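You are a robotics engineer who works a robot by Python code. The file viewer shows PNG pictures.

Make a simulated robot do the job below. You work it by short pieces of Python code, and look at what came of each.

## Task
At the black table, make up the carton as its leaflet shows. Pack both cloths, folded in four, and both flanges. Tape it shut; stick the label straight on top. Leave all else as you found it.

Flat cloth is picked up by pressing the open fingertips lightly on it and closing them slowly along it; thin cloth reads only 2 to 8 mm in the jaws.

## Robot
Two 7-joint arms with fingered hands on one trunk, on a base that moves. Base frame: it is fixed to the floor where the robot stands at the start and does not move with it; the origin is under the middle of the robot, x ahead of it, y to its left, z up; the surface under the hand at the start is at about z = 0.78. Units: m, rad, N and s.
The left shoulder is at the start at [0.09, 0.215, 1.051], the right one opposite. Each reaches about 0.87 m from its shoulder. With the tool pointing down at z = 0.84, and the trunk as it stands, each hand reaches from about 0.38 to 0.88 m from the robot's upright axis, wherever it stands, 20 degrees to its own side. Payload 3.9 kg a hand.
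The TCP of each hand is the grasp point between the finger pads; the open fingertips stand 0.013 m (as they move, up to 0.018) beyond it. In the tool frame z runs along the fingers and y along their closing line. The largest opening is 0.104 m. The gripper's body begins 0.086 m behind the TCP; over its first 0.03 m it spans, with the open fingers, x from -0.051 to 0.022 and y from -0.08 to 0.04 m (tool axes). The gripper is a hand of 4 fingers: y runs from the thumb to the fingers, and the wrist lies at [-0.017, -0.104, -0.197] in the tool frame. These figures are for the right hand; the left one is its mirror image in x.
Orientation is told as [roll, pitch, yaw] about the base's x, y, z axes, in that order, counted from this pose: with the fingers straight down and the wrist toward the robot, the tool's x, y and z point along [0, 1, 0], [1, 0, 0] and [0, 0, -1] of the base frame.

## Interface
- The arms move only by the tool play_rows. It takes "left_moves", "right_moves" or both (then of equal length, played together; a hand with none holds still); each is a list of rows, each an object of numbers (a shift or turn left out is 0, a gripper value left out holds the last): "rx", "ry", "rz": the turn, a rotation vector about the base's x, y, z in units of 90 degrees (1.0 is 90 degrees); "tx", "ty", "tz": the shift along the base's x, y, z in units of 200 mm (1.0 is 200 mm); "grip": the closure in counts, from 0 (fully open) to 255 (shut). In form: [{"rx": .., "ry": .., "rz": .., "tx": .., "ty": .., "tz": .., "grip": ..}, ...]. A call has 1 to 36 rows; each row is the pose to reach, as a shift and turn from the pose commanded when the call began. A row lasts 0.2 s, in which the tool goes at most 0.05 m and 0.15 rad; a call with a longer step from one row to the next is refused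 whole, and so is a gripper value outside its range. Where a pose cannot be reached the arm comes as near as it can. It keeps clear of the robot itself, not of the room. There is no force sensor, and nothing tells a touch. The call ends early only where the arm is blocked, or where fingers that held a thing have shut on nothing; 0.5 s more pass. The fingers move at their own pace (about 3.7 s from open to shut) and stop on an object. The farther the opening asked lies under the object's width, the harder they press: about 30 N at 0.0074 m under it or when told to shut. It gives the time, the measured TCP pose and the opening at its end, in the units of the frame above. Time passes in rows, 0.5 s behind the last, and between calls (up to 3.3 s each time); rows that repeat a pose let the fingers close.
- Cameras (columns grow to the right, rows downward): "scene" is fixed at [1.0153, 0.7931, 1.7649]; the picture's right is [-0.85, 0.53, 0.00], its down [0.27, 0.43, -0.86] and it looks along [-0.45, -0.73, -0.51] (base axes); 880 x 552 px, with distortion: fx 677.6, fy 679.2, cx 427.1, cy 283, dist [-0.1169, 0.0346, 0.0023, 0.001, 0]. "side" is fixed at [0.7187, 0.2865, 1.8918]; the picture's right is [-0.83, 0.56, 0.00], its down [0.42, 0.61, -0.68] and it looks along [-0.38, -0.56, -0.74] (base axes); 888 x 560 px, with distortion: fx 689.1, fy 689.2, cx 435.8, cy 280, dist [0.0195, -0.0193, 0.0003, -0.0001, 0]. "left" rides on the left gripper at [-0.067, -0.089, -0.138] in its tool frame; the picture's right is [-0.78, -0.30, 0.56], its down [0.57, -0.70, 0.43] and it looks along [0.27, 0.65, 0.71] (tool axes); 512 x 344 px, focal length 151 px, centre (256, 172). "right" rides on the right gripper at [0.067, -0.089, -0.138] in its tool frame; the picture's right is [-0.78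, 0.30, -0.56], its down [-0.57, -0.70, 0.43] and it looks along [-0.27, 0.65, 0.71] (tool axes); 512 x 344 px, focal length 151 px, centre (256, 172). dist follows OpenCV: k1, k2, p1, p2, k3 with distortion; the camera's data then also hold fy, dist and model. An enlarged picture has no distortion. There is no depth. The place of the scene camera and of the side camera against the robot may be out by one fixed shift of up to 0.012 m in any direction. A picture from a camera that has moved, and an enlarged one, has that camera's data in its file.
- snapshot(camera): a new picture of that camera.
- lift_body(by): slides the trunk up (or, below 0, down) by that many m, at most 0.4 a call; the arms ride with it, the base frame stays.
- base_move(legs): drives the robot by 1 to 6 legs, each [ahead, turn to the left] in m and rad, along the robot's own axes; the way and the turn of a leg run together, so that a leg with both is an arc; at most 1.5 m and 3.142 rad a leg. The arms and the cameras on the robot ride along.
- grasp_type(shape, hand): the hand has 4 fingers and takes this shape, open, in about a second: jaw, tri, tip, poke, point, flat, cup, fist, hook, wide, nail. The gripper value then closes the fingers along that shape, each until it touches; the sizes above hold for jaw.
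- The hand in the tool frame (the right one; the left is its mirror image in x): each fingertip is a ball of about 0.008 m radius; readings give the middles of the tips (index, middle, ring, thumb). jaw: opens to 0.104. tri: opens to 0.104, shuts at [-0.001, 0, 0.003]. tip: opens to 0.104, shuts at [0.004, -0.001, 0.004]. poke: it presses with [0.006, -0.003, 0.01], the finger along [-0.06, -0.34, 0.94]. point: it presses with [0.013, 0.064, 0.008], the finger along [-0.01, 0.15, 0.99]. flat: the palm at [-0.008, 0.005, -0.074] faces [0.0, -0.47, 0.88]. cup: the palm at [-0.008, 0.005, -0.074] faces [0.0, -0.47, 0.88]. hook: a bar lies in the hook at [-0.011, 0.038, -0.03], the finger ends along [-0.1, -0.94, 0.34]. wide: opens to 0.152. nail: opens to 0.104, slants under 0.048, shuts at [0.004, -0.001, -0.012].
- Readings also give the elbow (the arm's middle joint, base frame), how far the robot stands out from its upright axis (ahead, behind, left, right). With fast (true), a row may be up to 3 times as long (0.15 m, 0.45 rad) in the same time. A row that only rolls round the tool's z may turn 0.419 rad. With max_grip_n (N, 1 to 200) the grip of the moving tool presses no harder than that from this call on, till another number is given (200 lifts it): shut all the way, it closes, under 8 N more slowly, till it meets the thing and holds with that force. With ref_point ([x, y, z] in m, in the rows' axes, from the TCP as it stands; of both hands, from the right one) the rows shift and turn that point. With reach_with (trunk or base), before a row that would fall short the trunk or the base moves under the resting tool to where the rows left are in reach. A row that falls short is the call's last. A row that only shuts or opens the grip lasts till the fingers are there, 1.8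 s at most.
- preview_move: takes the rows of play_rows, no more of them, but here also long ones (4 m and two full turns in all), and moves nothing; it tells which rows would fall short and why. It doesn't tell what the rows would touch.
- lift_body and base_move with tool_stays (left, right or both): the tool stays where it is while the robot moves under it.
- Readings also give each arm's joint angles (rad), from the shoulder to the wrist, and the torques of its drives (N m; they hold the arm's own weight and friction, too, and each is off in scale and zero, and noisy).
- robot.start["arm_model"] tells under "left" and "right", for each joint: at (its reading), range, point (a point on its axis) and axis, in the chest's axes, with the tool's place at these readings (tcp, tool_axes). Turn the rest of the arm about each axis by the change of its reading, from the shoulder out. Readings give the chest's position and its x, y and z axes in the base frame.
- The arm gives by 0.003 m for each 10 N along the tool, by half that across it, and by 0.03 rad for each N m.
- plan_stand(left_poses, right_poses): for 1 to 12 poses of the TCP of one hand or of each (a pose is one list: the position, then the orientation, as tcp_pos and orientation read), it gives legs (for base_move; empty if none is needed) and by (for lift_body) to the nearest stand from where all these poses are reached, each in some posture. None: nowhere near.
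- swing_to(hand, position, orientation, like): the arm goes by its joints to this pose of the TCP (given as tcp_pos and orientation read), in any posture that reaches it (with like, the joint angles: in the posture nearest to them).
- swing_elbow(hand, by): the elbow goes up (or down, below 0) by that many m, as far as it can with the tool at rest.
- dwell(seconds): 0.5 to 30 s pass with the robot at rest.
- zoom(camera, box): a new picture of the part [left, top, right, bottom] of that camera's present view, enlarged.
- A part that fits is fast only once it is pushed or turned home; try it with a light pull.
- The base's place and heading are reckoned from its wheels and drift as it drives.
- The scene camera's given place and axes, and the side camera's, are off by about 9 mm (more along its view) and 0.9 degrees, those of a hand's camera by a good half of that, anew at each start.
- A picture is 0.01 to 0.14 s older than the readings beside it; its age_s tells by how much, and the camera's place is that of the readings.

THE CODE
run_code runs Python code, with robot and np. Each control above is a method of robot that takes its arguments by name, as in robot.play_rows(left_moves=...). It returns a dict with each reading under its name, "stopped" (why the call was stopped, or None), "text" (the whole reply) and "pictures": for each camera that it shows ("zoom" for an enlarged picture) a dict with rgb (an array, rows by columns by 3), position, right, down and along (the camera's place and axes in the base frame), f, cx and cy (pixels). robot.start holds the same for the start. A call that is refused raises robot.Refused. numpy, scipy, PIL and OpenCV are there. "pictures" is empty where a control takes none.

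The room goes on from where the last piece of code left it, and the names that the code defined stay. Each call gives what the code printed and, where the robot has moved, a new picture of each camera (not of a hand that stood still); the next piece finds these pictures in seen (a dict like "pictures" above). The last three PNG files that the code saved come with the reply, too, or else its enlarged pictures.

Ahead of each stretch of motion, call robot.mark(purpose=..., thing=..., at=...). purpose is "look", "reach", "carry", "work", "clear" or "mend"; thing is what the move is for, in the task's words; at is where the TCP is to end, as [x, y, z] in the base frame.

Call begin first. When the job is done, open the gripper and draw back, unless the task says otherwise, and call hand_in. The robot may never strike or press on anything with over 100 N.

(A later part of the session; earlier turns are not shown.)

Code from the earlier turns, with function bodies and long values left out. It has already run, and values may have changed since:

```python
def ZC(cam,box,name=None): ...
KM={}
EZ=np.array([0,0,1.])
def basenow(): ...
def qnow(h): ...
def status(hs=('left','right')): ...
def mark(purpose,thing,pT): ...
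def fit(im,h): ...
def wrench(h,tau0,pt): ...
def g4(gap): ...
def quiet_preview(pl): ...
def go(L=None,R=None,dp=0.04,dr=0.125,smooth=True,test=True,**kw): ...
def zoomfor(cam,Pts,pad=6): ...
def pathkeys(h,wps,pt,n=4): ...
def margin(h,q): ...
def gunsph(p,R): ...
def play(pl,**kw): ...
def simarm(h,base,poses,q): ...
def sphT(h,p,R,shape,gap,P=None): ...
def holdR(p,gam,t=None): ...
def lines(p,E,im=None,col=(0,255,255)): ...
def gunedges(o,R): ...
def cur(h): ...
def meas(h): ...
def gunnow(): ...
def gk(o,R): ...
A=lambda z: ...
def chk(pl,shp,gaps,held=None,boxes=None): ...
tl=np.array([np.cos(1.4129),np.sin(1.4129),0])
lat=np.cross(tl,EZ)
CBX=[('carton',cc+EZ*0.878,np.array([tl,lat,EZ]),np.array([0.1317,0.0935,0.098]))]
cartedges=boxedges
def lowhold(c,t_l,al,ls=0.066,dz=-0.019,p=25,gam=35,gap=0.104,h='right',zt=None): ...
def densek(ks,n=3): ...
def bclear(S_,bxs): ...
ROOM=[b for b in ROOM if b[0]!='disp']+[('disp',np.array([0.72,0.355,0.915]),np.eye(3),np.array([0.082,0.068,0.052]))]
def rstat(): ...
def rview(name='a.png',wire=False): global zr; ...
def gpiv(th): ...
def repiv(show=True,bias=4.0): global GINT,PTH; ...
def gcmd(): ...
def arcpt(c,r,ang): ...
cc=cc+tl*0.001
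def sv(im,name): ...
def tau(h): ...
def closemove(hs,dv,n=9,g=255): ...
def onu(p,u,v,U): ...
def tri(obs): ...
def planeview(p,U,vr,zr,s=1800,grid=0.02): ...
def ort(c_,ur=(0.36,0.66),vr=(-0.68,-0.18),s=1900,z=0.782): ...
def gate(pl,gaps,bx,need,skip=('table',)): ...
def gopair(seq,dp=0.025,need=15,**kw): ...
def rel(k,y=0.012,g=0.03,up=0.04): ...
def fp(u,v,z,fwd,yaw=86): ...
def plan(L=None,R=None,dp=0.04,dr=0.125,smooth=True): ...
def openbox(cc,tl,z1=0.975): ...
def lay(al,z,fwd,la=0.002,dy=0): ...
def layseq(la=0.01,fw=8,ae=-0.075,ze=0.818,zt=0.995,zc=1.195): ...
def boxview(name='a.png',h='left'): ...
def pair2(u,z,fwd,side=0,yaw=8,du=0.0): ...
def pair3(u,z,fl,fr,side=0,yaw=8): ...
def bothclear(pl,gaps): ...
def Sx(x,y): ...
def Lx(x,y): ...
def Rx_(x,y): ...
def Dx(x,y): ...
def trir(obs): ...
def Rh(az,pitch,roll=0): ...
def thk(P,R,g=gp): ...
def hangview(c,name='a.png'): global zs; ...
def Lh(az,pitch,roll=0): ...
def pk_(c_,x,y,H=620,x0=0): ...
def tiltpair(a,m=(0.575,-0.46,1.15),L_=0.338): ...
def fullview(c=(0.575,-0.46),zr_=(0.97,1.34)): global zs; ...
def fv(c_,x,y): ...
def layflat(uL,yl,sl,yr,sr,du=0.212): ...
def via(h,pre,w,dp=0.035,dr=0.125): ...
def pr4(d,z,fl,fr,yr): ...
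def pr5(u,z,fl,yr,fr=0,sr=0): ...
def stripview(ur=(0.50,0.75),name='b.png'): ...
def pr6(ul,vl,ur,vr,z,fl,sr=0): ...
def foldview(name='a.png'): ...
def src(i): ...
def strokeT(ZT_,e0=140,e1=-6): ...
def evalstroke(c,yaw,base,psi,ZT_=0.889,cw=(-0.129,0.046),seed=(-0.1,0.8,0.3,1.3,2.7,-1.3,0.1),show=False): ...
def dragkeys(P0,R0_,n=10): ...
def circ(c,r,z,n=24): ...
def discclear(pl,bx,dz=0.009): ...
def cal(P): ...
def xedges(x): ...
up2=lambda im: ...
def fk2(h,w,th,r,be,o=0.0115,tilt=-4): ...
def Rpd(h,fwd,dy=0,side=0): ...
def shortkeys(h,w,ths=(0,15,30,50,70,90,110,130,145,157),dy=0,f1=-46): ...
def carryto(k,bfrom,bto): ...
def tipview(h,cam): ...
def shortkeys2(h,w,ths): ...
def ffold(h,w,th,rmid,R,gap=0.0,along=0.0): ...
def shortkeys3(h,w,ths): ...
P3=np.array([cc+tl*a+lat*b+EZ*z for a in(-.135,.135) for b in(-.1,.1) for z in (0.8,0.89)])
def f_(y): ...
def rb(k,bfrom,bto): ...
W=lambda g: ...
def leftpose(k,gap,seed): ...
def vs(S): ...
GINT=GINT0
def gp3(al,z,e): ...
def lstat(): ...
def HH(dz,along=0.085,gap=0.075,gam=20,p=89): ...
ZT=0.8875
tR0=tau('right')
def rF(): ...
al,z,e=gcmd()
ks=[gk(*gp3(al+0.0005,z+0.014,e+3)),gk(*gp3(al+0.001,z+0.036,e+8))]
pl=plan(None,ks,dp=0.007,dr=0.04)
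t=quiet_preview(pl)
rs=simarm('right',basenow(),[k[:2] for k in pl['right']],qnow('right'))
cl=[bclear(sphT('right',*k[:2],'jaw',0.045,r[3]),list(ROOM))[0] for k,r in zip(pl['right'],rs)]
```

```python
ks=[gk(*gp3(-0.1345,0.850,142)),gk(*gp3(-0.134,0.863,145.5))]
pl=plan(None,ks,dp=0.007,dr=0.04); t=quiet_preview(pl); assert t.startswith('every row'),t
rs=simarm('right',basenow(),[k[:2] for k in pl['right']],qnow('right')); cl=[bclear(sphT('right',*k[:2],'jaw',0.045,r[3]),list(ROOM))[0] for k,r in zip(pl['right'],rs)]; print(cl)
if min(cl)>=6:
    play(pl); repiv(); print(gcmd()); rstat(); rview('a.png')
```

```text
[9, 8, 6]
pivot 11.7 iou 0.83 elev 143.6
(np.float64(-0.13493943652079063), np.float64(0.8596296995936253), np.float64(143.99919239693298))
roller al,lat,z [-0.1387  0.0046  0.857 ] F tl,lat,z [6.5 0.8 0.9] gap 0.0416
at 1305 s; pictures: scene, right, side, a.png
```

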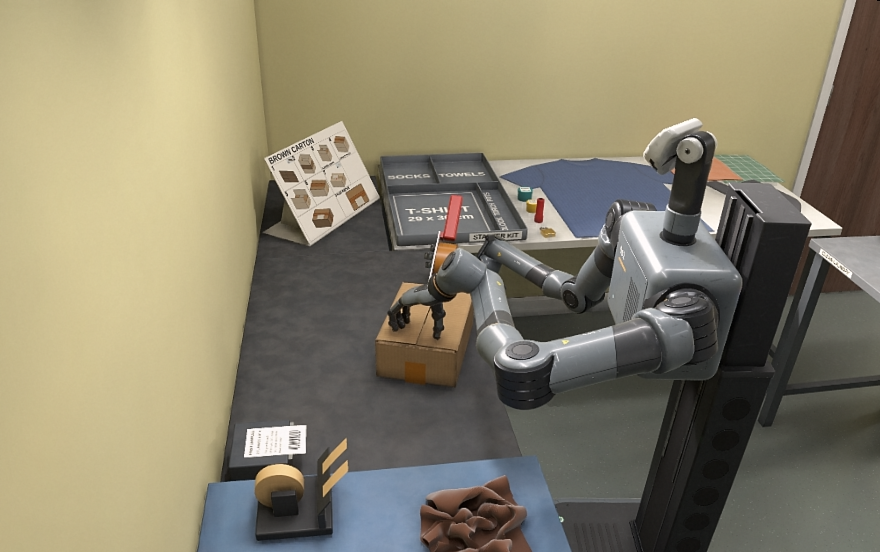

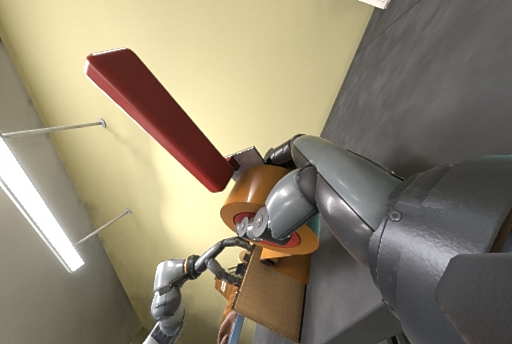

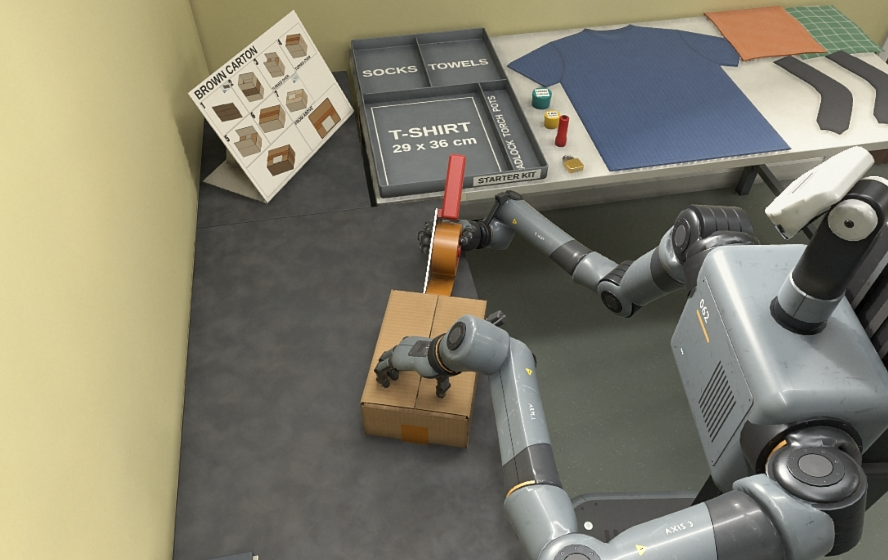

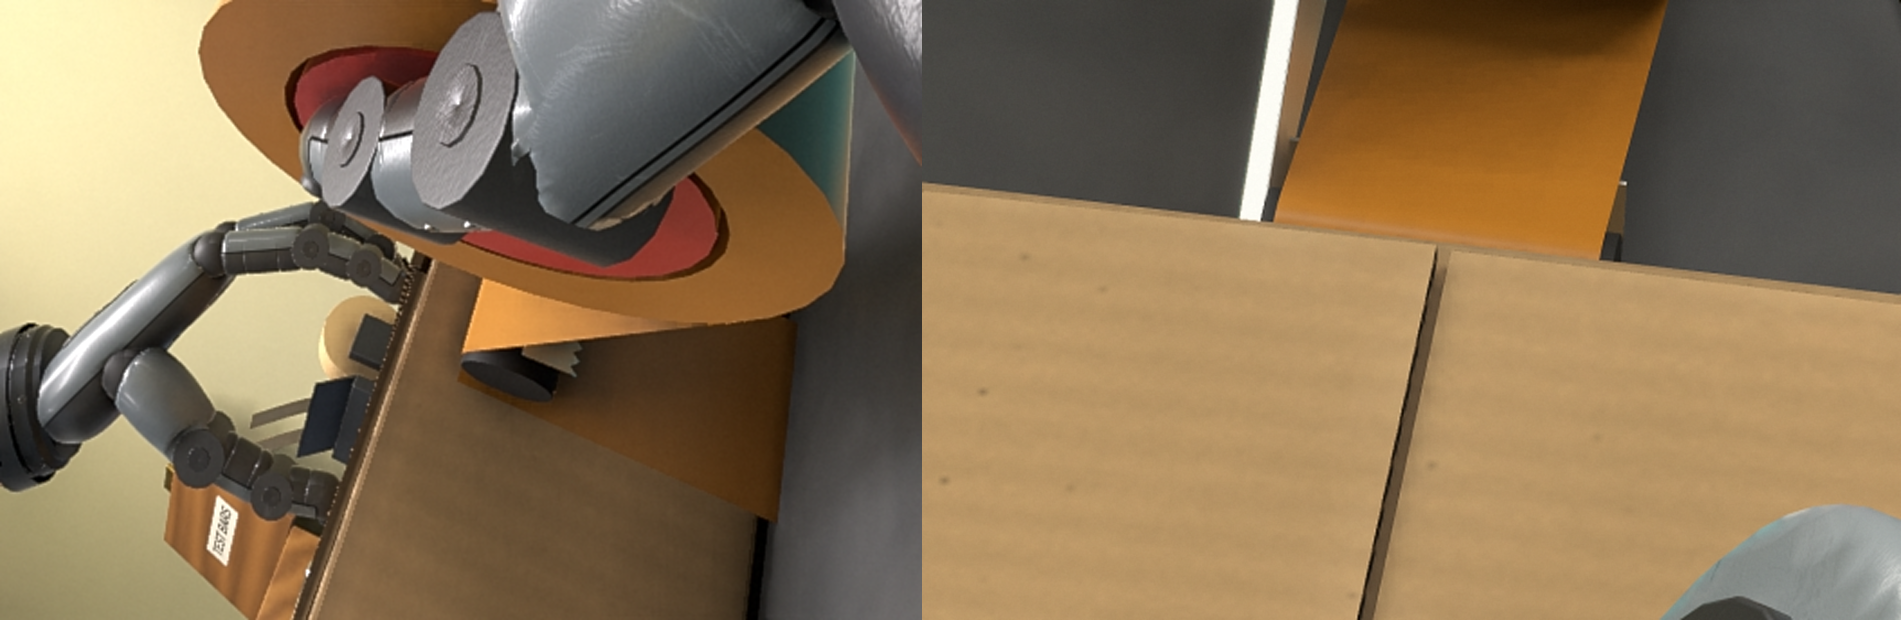

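```python
Wc,Fc=(-0.1250,ZT-0.0055),(-0.119,ZT-0.001)
CK=[(-0.135,0.872,144),arcpt(Wc,0.0103,180)+(141,),arcpt(Wc,0.0103,162)+(132,),arcpt(Wc,0.0103,143)+(120,)]
ks=[gk(*gp3(*x)) for x in CK]
pl=plan(None,ks,dp=0.012,dr=0.07); chk(pl,{'left':'jaw','right':'jaw'},{'left':0.075,'right':0.045},'right',list(ROOM)); t=quiet_preview(pl); assert t.startswith('every row'),t
mark('work','tape round the right corner',ks[-1][0]); play(pl); repiv(); print(gcmd()); rstat(); print(np.round((meas('right')[0]-cur('right')[0])*1000,1)); rview('a.png',True)
o,R=gunnow(); Pz=np.array([o+d for d in np.vstack([np.eye(3)*0.04,-np.eye(3)*0.04])]); E=gunedges(o,R)[12:44]+cartedges(cc,tl,lat)
sv(np.hstack([fit(lines(zoomfor(c,Pz,pad=4),E),600) for c in ('left','scene')]),'b.png')
```

```text
right n 9 ik 0.0000 m 0.45 [ 0.   0.4  0.8  1.7  1.9 -1.4  0.5] box [(10, 0, 'table'), (21, 1, 'table'), (34, 2, 'table'), (49, 3, 'table')]
arms [291, 290, 288, 285, 283, 279, 275, 271, 268]
gun-other [195, 194, 194, 193, 193, 192, 191, 191, 191]
gun-box [(46, 0, 'table'), (57, 1, 'table'), (68, 2, 'table')]
pivot 4.9 iou 0.89 elev 126.5
(np.float64(-0.12378538404433864), np.float64(0.9006125176370405), np.float64(126.74918744283384))
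roller al,lat,z [-0.1251  0.0049  0.8992] F tl,lat,z [-1.   2.2 -0.1] gap 0.0413
[-0.5 -0.9 -0.8]
at 1308 s; pictures: scene, right, side, a.png, b.png
```

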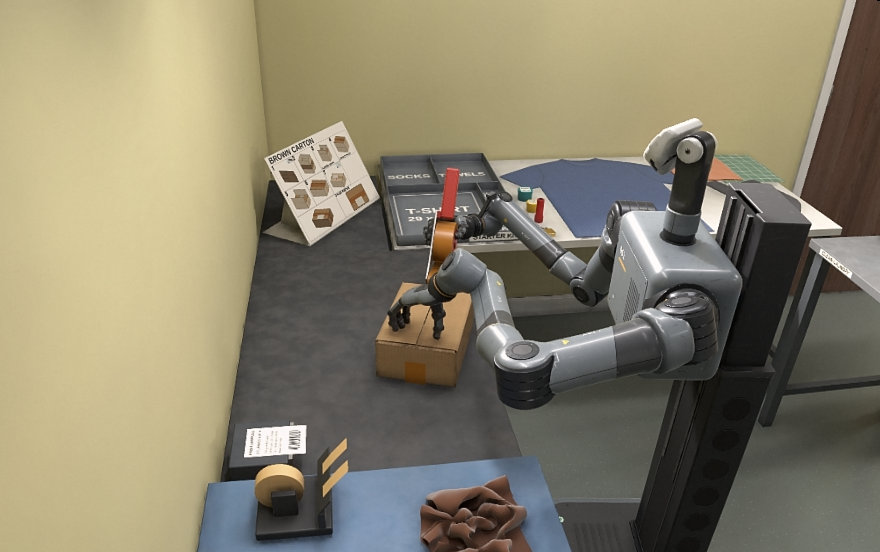

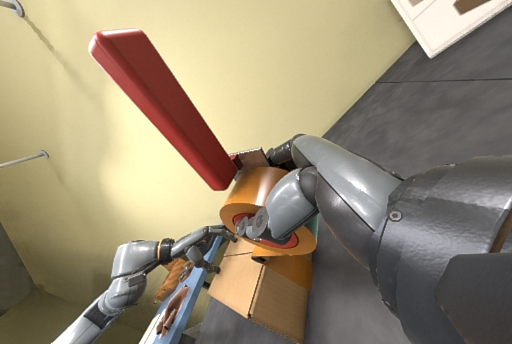

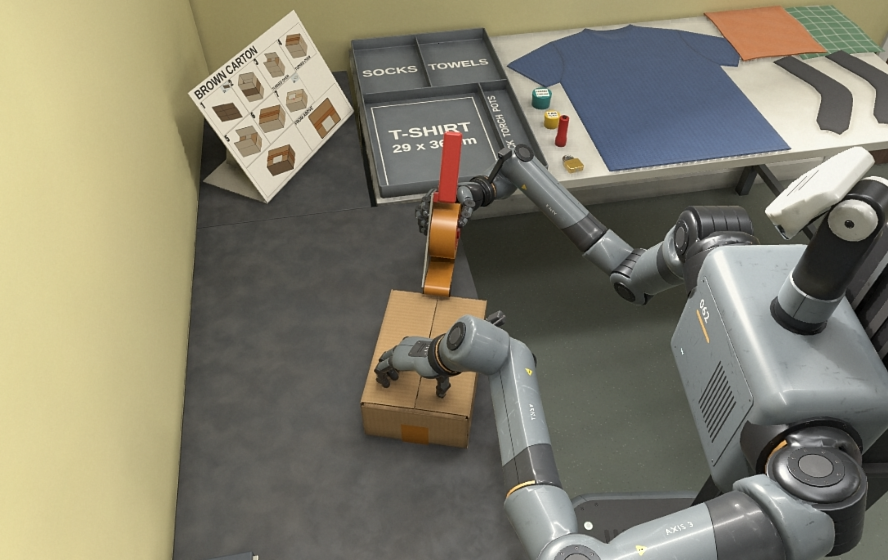

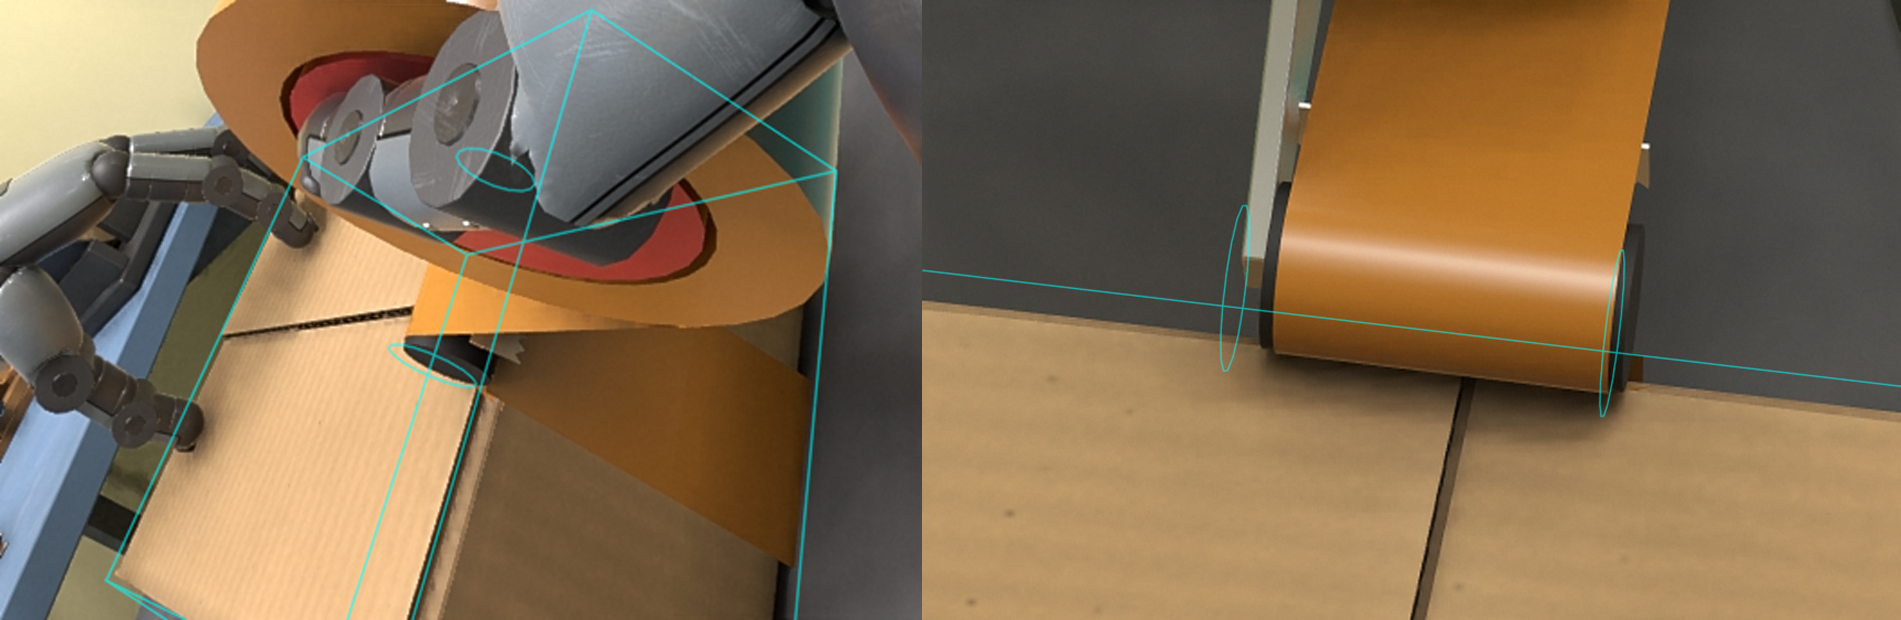

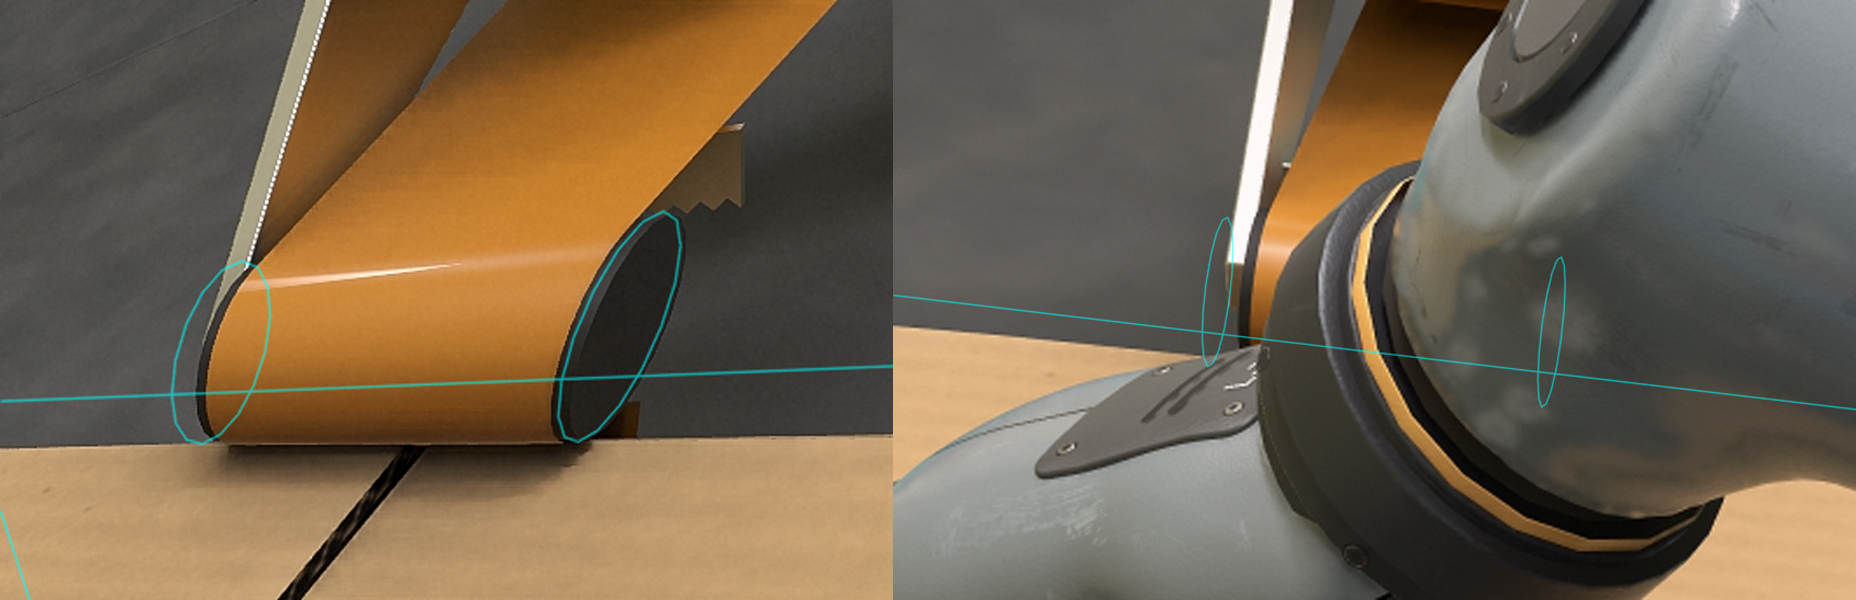

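```python
z1=ZC('right',[245,245,290,285]); Pz=np.array([o-lat*0.022+d for d in np.vstack([np.eye(3)*0.016,-np.eye(3)*0.016])])
sv(np.hstack([fit(A(z1),640),fit(A(zoomfor('left',Pz,pad=1)),640)]),'a.png')
sv(fit(A(zoomfor('side',Pz,pad=1)),640),'b.png')
```

```text
at 1308 s; pictures: a.png, b.png
```

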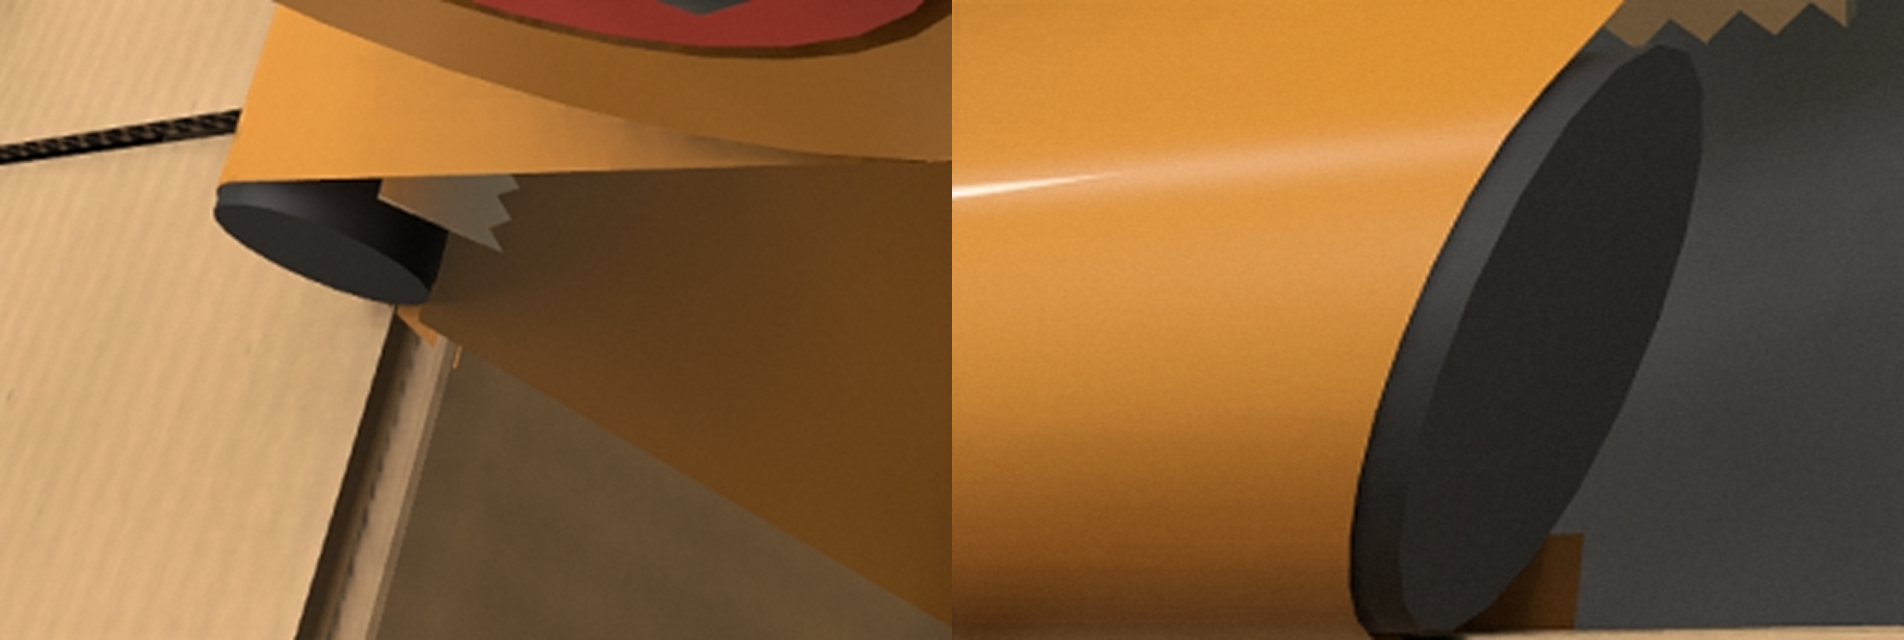

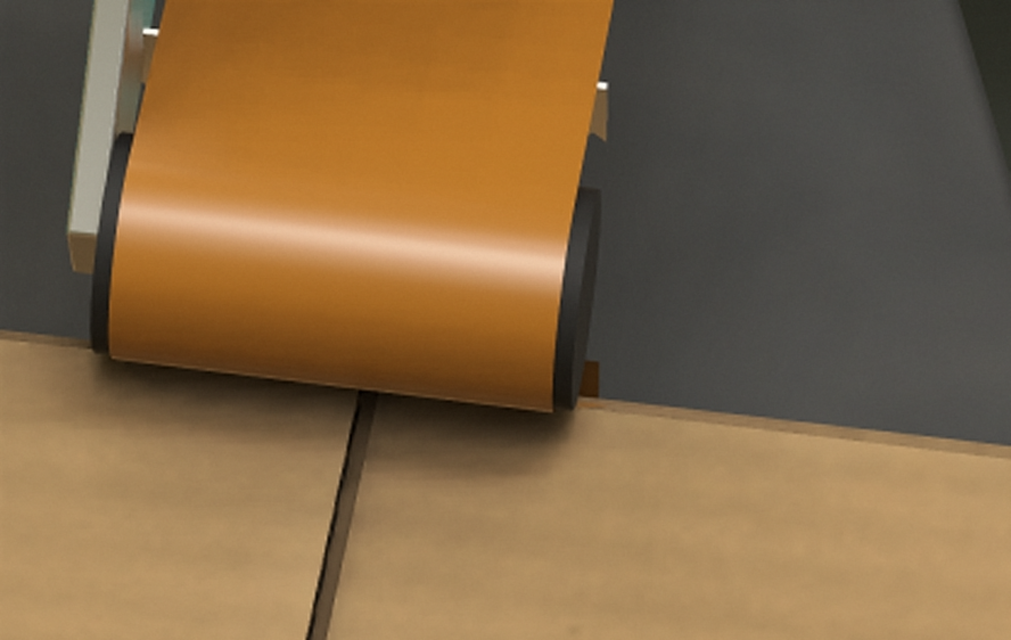

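```python
e0_=(meas('right')[0]-cur('right')[0]).copy()
CK=[(-0.1245,0.8975,116),(-0.123,0.896,103),(-0.119,0.895,90),(-0.110,0.8945,82),(-0.095,0.8945,78)]
ks=[gk(*gp3(*x)) for x in CK]
pl=plan(None,pathkeys('right',ks,np.zeros(3)),dp=0.016,dr=0.08); chk(pl,{'left':'jaw','right':'jaw'},{'left':0.075,'right':0.045},'right',list(ROOM)); t=quiet_preview(pl); assert t.startswith('every row'),t
mark('work','tape along the top seam',ks[-1][0]); play(pl); repiv(); print(gcmd()); rstat(); print(np.round((meas('right')[0]-cur('right')[0])*1000,1)); lstat(); rview('a.png')
o,R=gunnow(); Pz=np.array([o+d for d in np.vstack([np.eye(3)*0.05,-np.eye(3)*0.05])]); E=gunedges(o,R)[12:44]+cartedges(cc,tl,lat)
sv(np.hstack([fit(lines(zoomfor(c,Pz,pad=4),E),600) for c in ('left','scene')]),'b.png')
```

```text
right n 13 ik 0.0000 m 0.29 [-0.   0.9  0.4  2.2  1.4 -1.2  0.8] box [(133, 0, 'table'), (135, 0, 'white'), (150, 1, 'table'), (152, 1, 'white')]
arms [267, 262, 256, 251, 244, 235, 225, 215, 205, 192, 179, 165, 159]
gun-other [181, 182, 181, 181, 180, 179, 177, 175, 171, 162, 151, 137, 131]
gun-box [(99, 12, 'table'), (100, 8, 'table'), (100, 9, 'table')]
pivot 3.4 iou 0.74 elev 79.3
(np.float64(-0.09163448862636657), np.float64(0.8950327144970969), np.float64(79.49607499296665))
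roller al,lat,z [-0.093   0.0054  0.8961] F tl,lat,z [-3.1  7.3 -3.8] gap 0.0413
[-0.9 -0.6  1.1]
FL [ 0.6 -2.9 -9.7] tips z [0.8939 0.8938 0.8981 0.8949] err z 5.6
at 1311 s; pictures: scene, right, side, a.png, b.png
```

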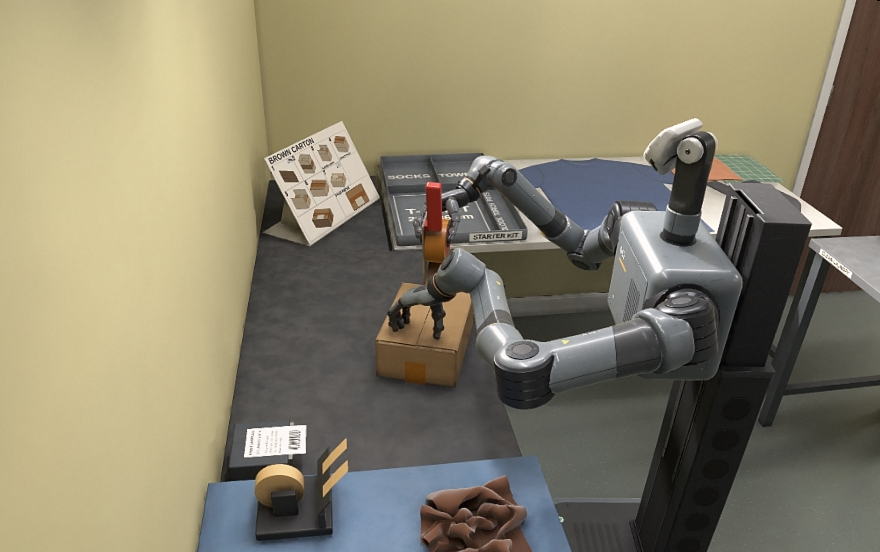

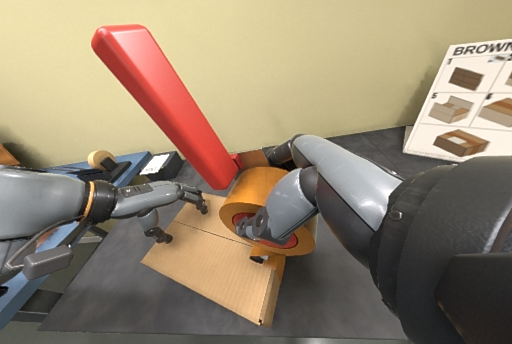

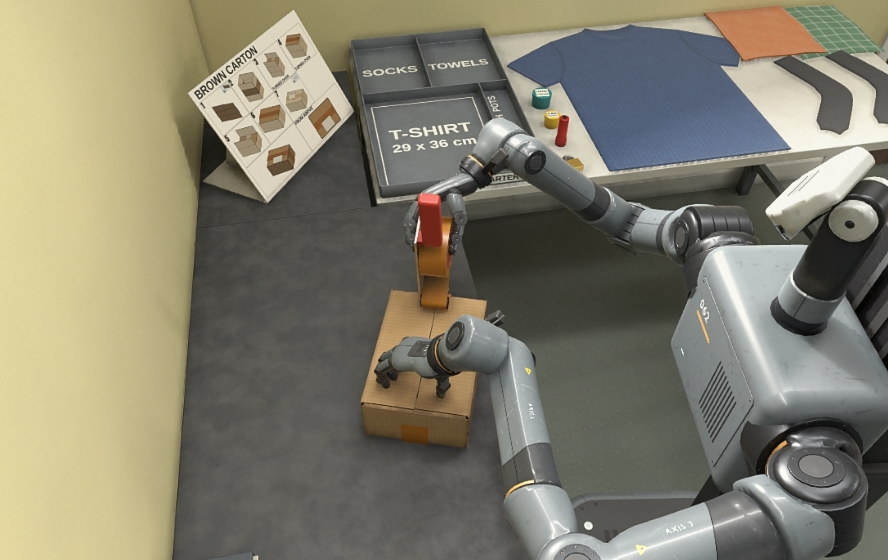

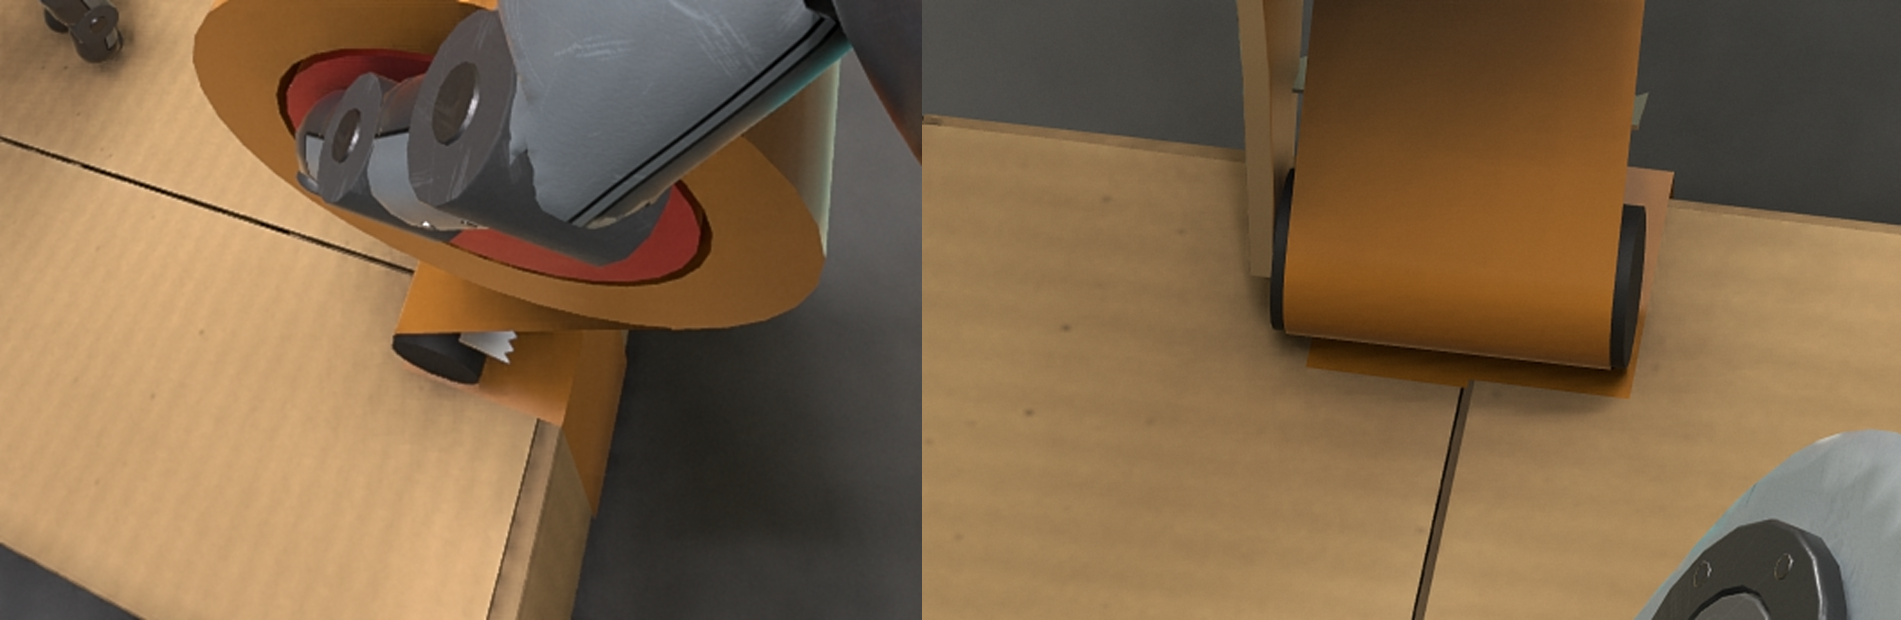

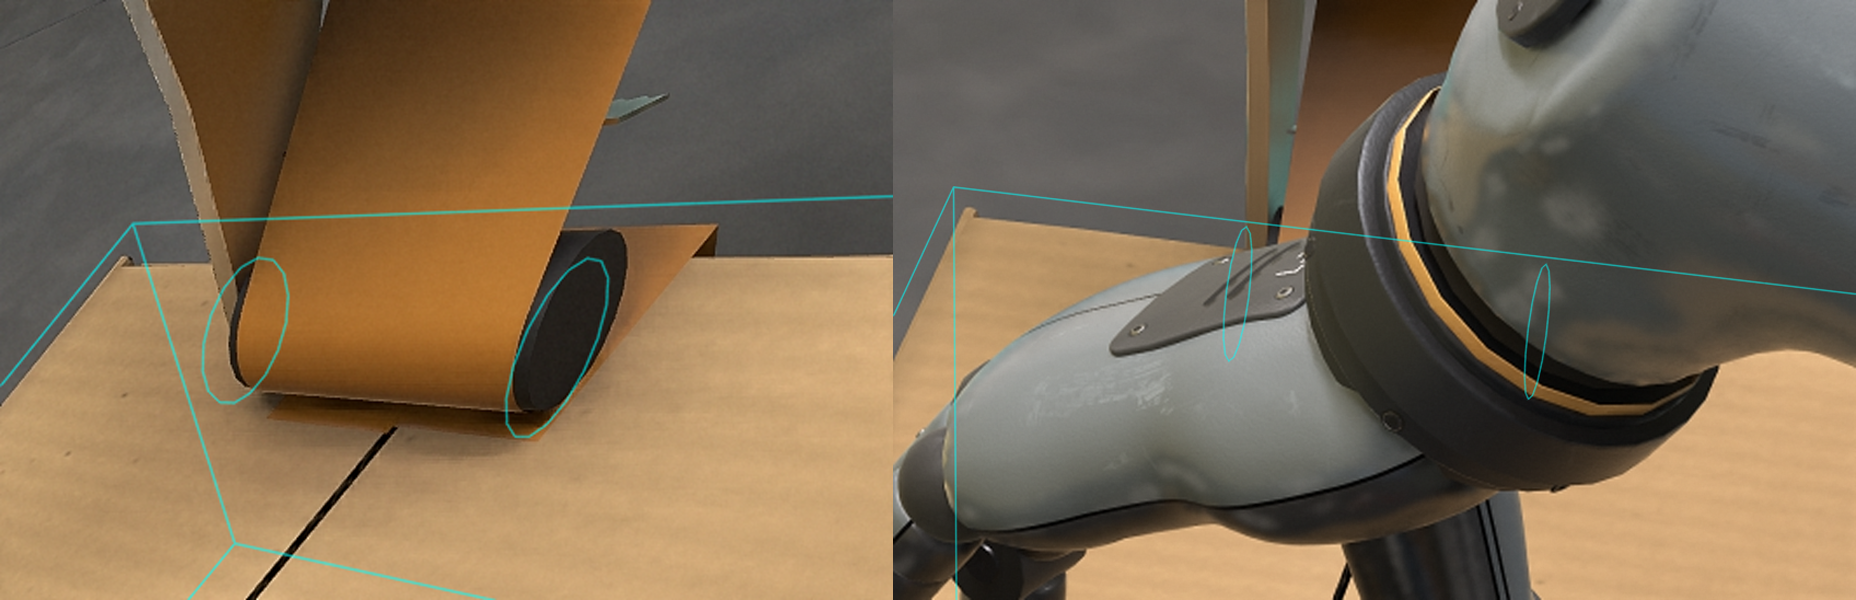

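```python
ks=[gk(*gp3(*x)) for x in [(-0.075,0.8942,77),(-0.045,0.894,74)]]
pl=plan(None,pathkeys('right',ks,np.zeros(3)),dp=0.016,dr=0.08); chk(pl,{'left':'jaw','right':'jaw'},{'left':0.075,'right':0.045},'right',list(ROOM)); t=quiet_preview(pl); assert t.startswith('every row'),t
play(pl); repiv(); print(gcmd()); print(np.round((meas('right')[0]-cur('right')[0])*1000,1)); lstat(); rview('a.png')
def BR(dz,al=0.03,p=35,gam=38,gap=0.055,ls=0.068): return lowhold(cc,tl,al,ls=ls,dz=dz,p=p,gam=gam,gap=gap,h='left',zt=ZT)
kB=BR(0.012); pL_,RL_=cur('left')
Lk=[(pL_+EZ*0.022,RL_,g4(0.075)),(pL_+EZ*0.04-lat*0.045+tl*0.01,holdR(72,27),g4(0.068)),(kB[0]+EZ*0.035+tl*0.03-lat*0.012,holdR(48,35),g4(0.058)),kB]
plL=plan(pathkeys('left',Lk,np.zeros(3)),None,dp=0.03)
chk(plL,{'left':'jaw','right':'jaw'},{'left':0.065,'right':0.045},'right',list(ROOM))
rs=simarm('left',basenow(),[k[:2] for k in plL['left']],qnow('left')); print([bclear(sphT('left',*k[:2],'jaw',0.104*(1-k[2]/255),r[3]),CBX)[::2] for k,r in zip(plL['left'],rs)],[np.round(r[3][3],2) for r in rs[::3]]); print(quiet_preview(plL)[:100])
```

```text
right n 5 ik 0.0000 m 0.21 [ 0.1  1.   0.2  2.3  1.2 -1.3  1. ] box [(217, 0, 'table'), (218, 1, 'table'), (218, 2, 'table'), (219, 3, 'table')]
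arms [152, 139, 126, 113, 107]
gun-other [125, 112, 99, 86, 79]
gun-box [(99, 1, 'table'), (99, 2, 'table'), (99, 3, 'table')]
pivot 11.4 iou 0.56 elev 65.7
(np.float64(-0.0635097416665331), np.float64(0.8942027904689717), np.float64(65.99644600870273))
[-1.2 -1.6  1.1]
FL [  0.3  -2.5 -10. ] tips z [0.8939 0.8938 0.8981 0.894 ] err z 5.6
left n 10 ik 0.0000 m 0.21 [ 0.4  0.6 -1.2  1.9 -1.2 -0.4  1.9] box [(17, 8, 'blue'), (21, 9, 'blue'), (30, 9, 'table'), (35, 7, 'blue')]
arms [101, 98, 104, 106, 105, 110, 118, 123, 123, 124]
gun-other [75, 75, 77, 75, 75, 84, 91, 92, 84, 79]
gun-box [(99, 0, 'table'), (99, 1, 'table'), (99, 2, 'table')]
[(8, 'f1'), (19, 'th'), (22, 'th'), (21, 'th'), (15, 'th'), (18, 'th'), (24, 'th'), (22, 'th'), (13, 'th'), (7, 'th')] [array([0.35, 0.33, 1.1 ]), array([0.33, 0.4 , 1.07]), array([0.28, 0.44, 0.99]), array([0.21, 0.42, 0.9 ])]
every row is in reach
left fingertips at the last pose, as now bent (base frame): [[0.271, -0.279, 0
at 1312 s; pictures: scene, right, side, a.png
```

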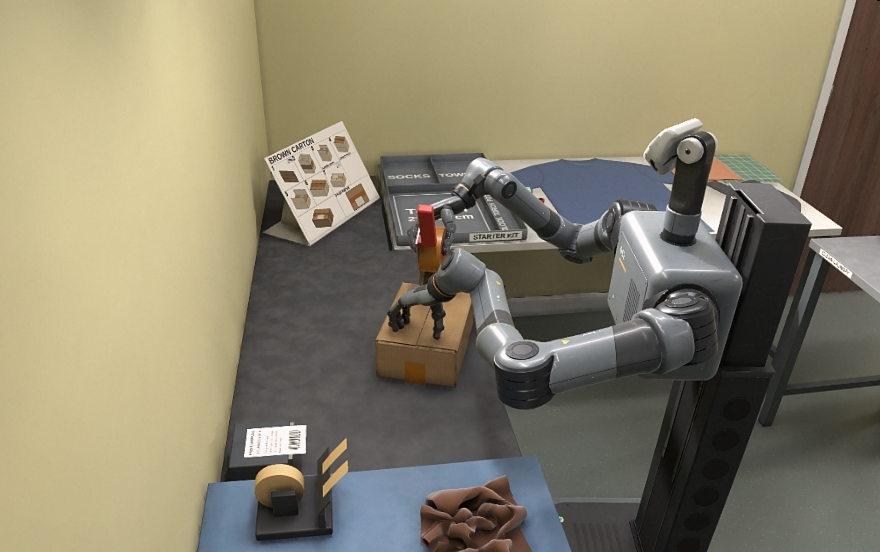

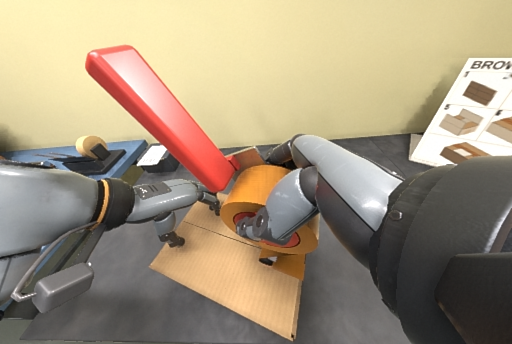

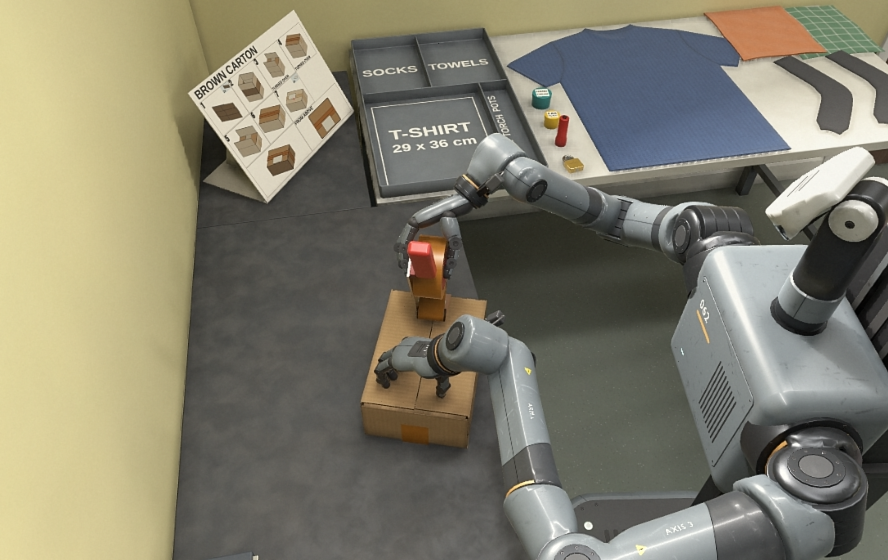

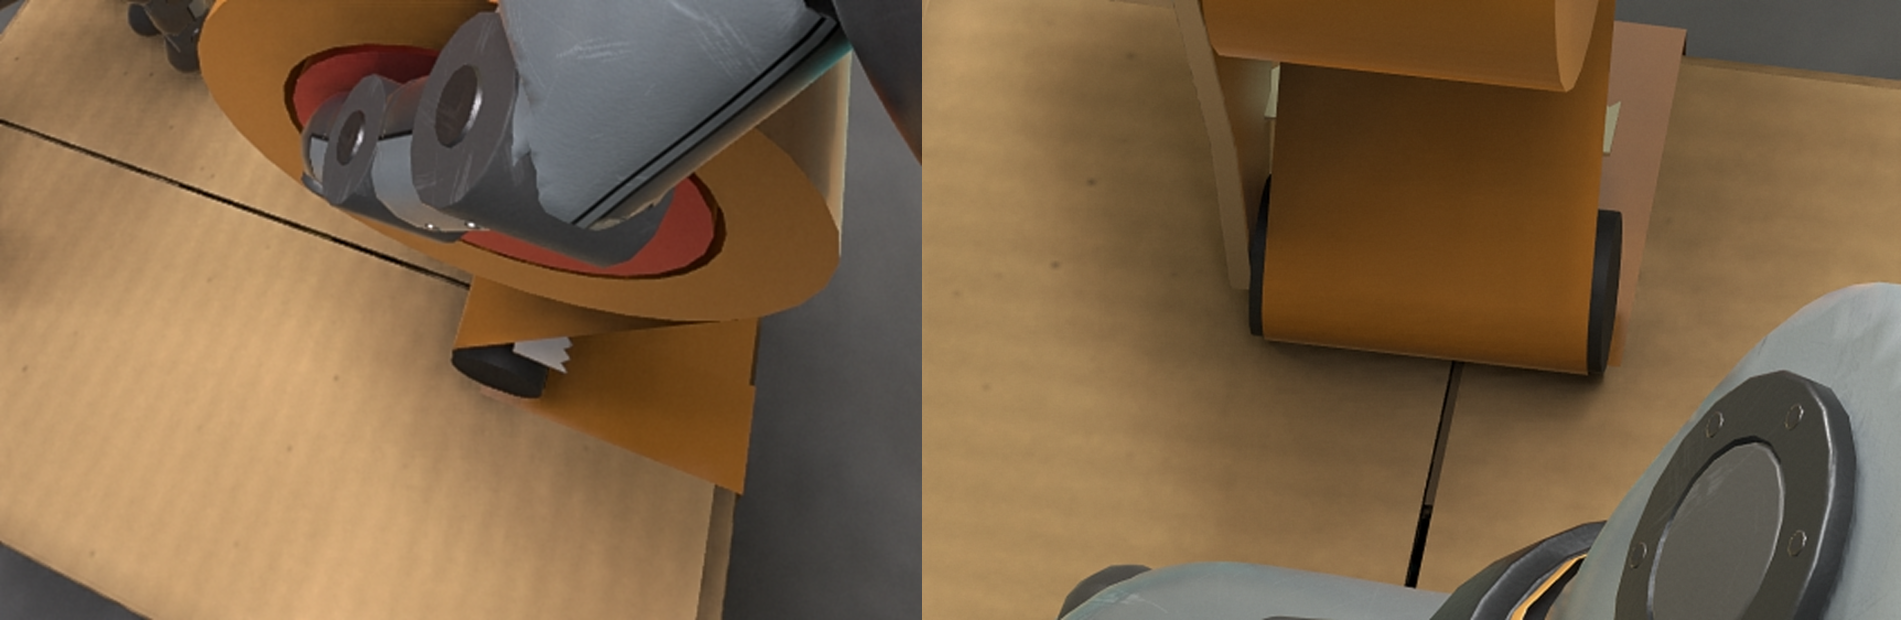

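```python
print(np.round(KM['left']['lim'],2).T)
GINTs=GINT; GINT=gpiv(9.0)
rest=[gp3(*x) for x in [(-0.06,0.894,68),(0.0,0.894,64),(0.06,0.894,56),(0.112,0.894,50),(0.135,0.897,30),(0.146,0.882,5),(0.142,0.87,-4),(0.142,0.825,-5),(0.16,0.83,20),(0.185,0.86,24)]]
gd=densek(rest,2); rr=simarm('right',basenow(),[gk(*g) for g in gd],qnow('right'))
print('right ik %.3f m %.2f'%(max(r[1] for r in rr),min(margin('right',r[0]) for r in rr)),[round(margin('right',r[0]),2) for r in rr])
SR=[sphT('right',*gk(*g),'jaw',0.045,r[3]) for g,r in zip(gd,rr)]; SG=[gunsph(*g) for g in gd]
print(min(bclear(s,list(ROOM)+CBX) for s in SR),min(bclear(s,list(ROOM))[:2] for s in SG))
GINT=GINTs
for al,p,gam in ((0.03,35,38),(0.02,38,28),(0.02,45,25),(0.0,45,30),(0.01,40,20),(0.0,50,20)):
    kB=BR(0.012,al=al,p=p,gam=gam,gap=0.05)
    Lk=[(pL_+EZ*0.022,RL_,g4(0.075)),(pL_+EZ*0.04-lat*0.05+tl*0.0,holdR(72,20),g4(0.068)),(kB[0]+EZ*0.035+tl*0.02-lat*0.012,holdR(p+12,gam-2),g4(0.055)),kB]
    plL=plan(pathkeys('left',Lk,np.zeros(3)),None,dp=0.03); rs=simarm('left',basenow(),[k[:2] for k in plL['left']],qnow('left'))
    SS_=[sphT('left',*k[:2],'jaw',0.104*(1-k[2]/255),r[3]) for k,r in zip(plL['left'],rs)]
    kf=BR(0,al=al,p=p,gam=gam,gap=0.05); Sf=sphT('left',*kf[:2],'jaw',0.05,simarm('left',basenow(),[kf[:2]],rs[-1][0])[0][3])
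    print(al,p,gam,'ik %.3f m %.2f'%(max(r[1] for r in rs),min(margin('left',r[0]) for r in rs)),np.round(rs[-1][0],1),min(bclear(s,list(ROOM)) for s in SS_),'thumb',bclear(tuple(np.array(x)[[n=='th' for n in Sf[2]]] for x in Sf),CBX)[0],min(vs(Sf)),int(np.argmin(vs(Sf))),vs(Sf)[-6:])
```

```text
[[-1.15 -0.4  -2.57  0.03 -2.86 -2.01 -3.  ]
 [ 2.97  2.57  2.57  2.51  2.86  2.01  3.  ]]
right ik 0.000 m 0.17 [np.float64(0.21), np.float64(0.18), np.float64(0.17), np.float64(0.18), np.float64(0.22), np.float64(0.26), np.float64(0.33), np.float64(0.37), np.float64(0.28), np.float64(0.22), np.float64(0.19), np.float64(0.2), np.float64(0.21), np.float64(0.25), np.float64(0.29), np.float64(0.37), np.float64(0.47), np.float64(0.48), np.float64(0.49)]
(60, 'table', 'f0') (28, 'blue')
0.03 35 38 ik 0.000 m 0.22 [ 0.6  0.7 -1.3  1.9 -1.2 -0.5  1.9] (5, 'blue', 'arm') thumb 5 26 4 [93, 90, 110, 116, 120, 126]
0.02 38 28 ik 0.000 m 0.23 [ 0.8  0.6 -1.6  2.  -0.9 -1.   1.8] (11, 'blue', 'arm') thumb 9 29 3 [101, 92, 111, 124, 128, 135]
0.02 45 25 ik 0.000 m 0.21 [ 0.9  0.6 -1.6  2.1 -0.7 -1.1  1.7] (31, 'blue', 'arm') thumb 15 30 3 [93, 83, 99, 113, 128, 135]
0.0 45 30 ik 0.000 m 0.23 [ 0.9  0.6 -1.6  2.  -0.7 -1.   1.7] (28, 'blue', 'arm') thumb 14 28 3 [93, 85, 100, 115, 128, 140]
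0.01 40 20 ik 0.000 m 0.24 [ 0.9  0.5 -1.7  2.  -0.7 -1.3  1.8] (31, 'blue', 'arm') thumb 12 31 3 [98, 87, 112, 126, 137, 144]
0.0 50 20 ik 0.000 m 0.24 [ 1.   0.5 -1.6  2.1 -0.4 -1.3  1.7] (44, 'brown', 'arm') thumb 19 31 3 [69, 59, 83, 107, 119, 131]
at 1312 s; pictures: none, as the robot has not moved
```

```python
def BR(dz,al=0.012,p=46,gam=22,gap=0.05,ls=0.068): return lowhold(cc,tl,al,ls=ls,dz=dz,p=p,gam=gam,gap=gap,h='left',zt=ZT)
kB=BR(0.008)
Lk=[(pL_+EZ*0.022,RL_,g4(0.075)),(pL_+EZ*0.04-lat*0.05,holdR(72,20),g4(0.066)),(kB[0]+EZ*0.035+tl*0.02-lat*0.012,holdR(57,21),g4(0.054)),kB]
plL=plan(pathkeys('left',Lk,np.zeros(3)),None,dp=0.03)
chk(plL,{'left':'jaw','right':'jaw'},{'left':0.06,'right':0.045},'right',list(ROOM)); t=quiet_preview(plL); assert t.startswith('every'),t
mark('reach','carton: brace it for the tail',kB[0]); play(plL); tL0=tau('left'); status(('left',))
print(bclear(sphT('left',*cur('left'),'jaw',0.05,simarm('left',basenow(),[cur('left')],qnow('left'))[0][3]),list(ROOM)))
mark('work','carton: brace it',BR(-0.005)[0]); go(L=[BR(-0.005)],dp=0.006,test=False); lstat()
repiv(); print(gcmd()); print(np.round((meas('right')[0]-cur('right')[0])*1000,1))
sv(np.hstack([fit(A(zoomfor(c_,P3,pad=8)),620) for c_ in ('side','scene')]),'b.png'); rview('a.png')
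```

```text
left n 9 ik 0.0000 m 0.23 [ 0.9  0.5 -1.6  2.  -0.6 -1.2  1.7] box [(37, 8, 'blue'), (39, 8, 'brown'), (44, 7, 'brown'), (53, 7, 'blue')]
arms [101, 98, 101, 99, 91, 89, 91, 95, 100]
gun-other [75, 73, 73, 68, 64, 68, 70, 65, 65]
gun-box [(99, 0, 'table'), (99, 1, 'table'), (99, 2, 'table')]
t 1314.4 base [-0.057  0.093 -0.158  1.119]
left tcp [ 0.3457 -0.1378  0.882 ] err [-0.2 -0.6 -1.4] mm [0.1 0.2 0.1] gap 0.0518 q [ 1.03  0.52 -1.7   2.04 -0.57 -1.27  1.78] tau [11.41, -0.38, 7.0, 7.28, -1.41, 0.21, -0.15]
(44, 'brown', 'arm')
FL [-0.   0.8 -4. ] tips z [0.8916 0.8916 0.894  0.8447] err z 0.4
pivot 11.2 iou 0.57 elev 66.0
(np.float64(-0.06293353462885236), np.float64(0.8941570867177696), np.float64(66.24695956541785))
[-0.2 -0.8  1. ]
at 1316 s; pictures: scene, left, side, b.png, a.png
```

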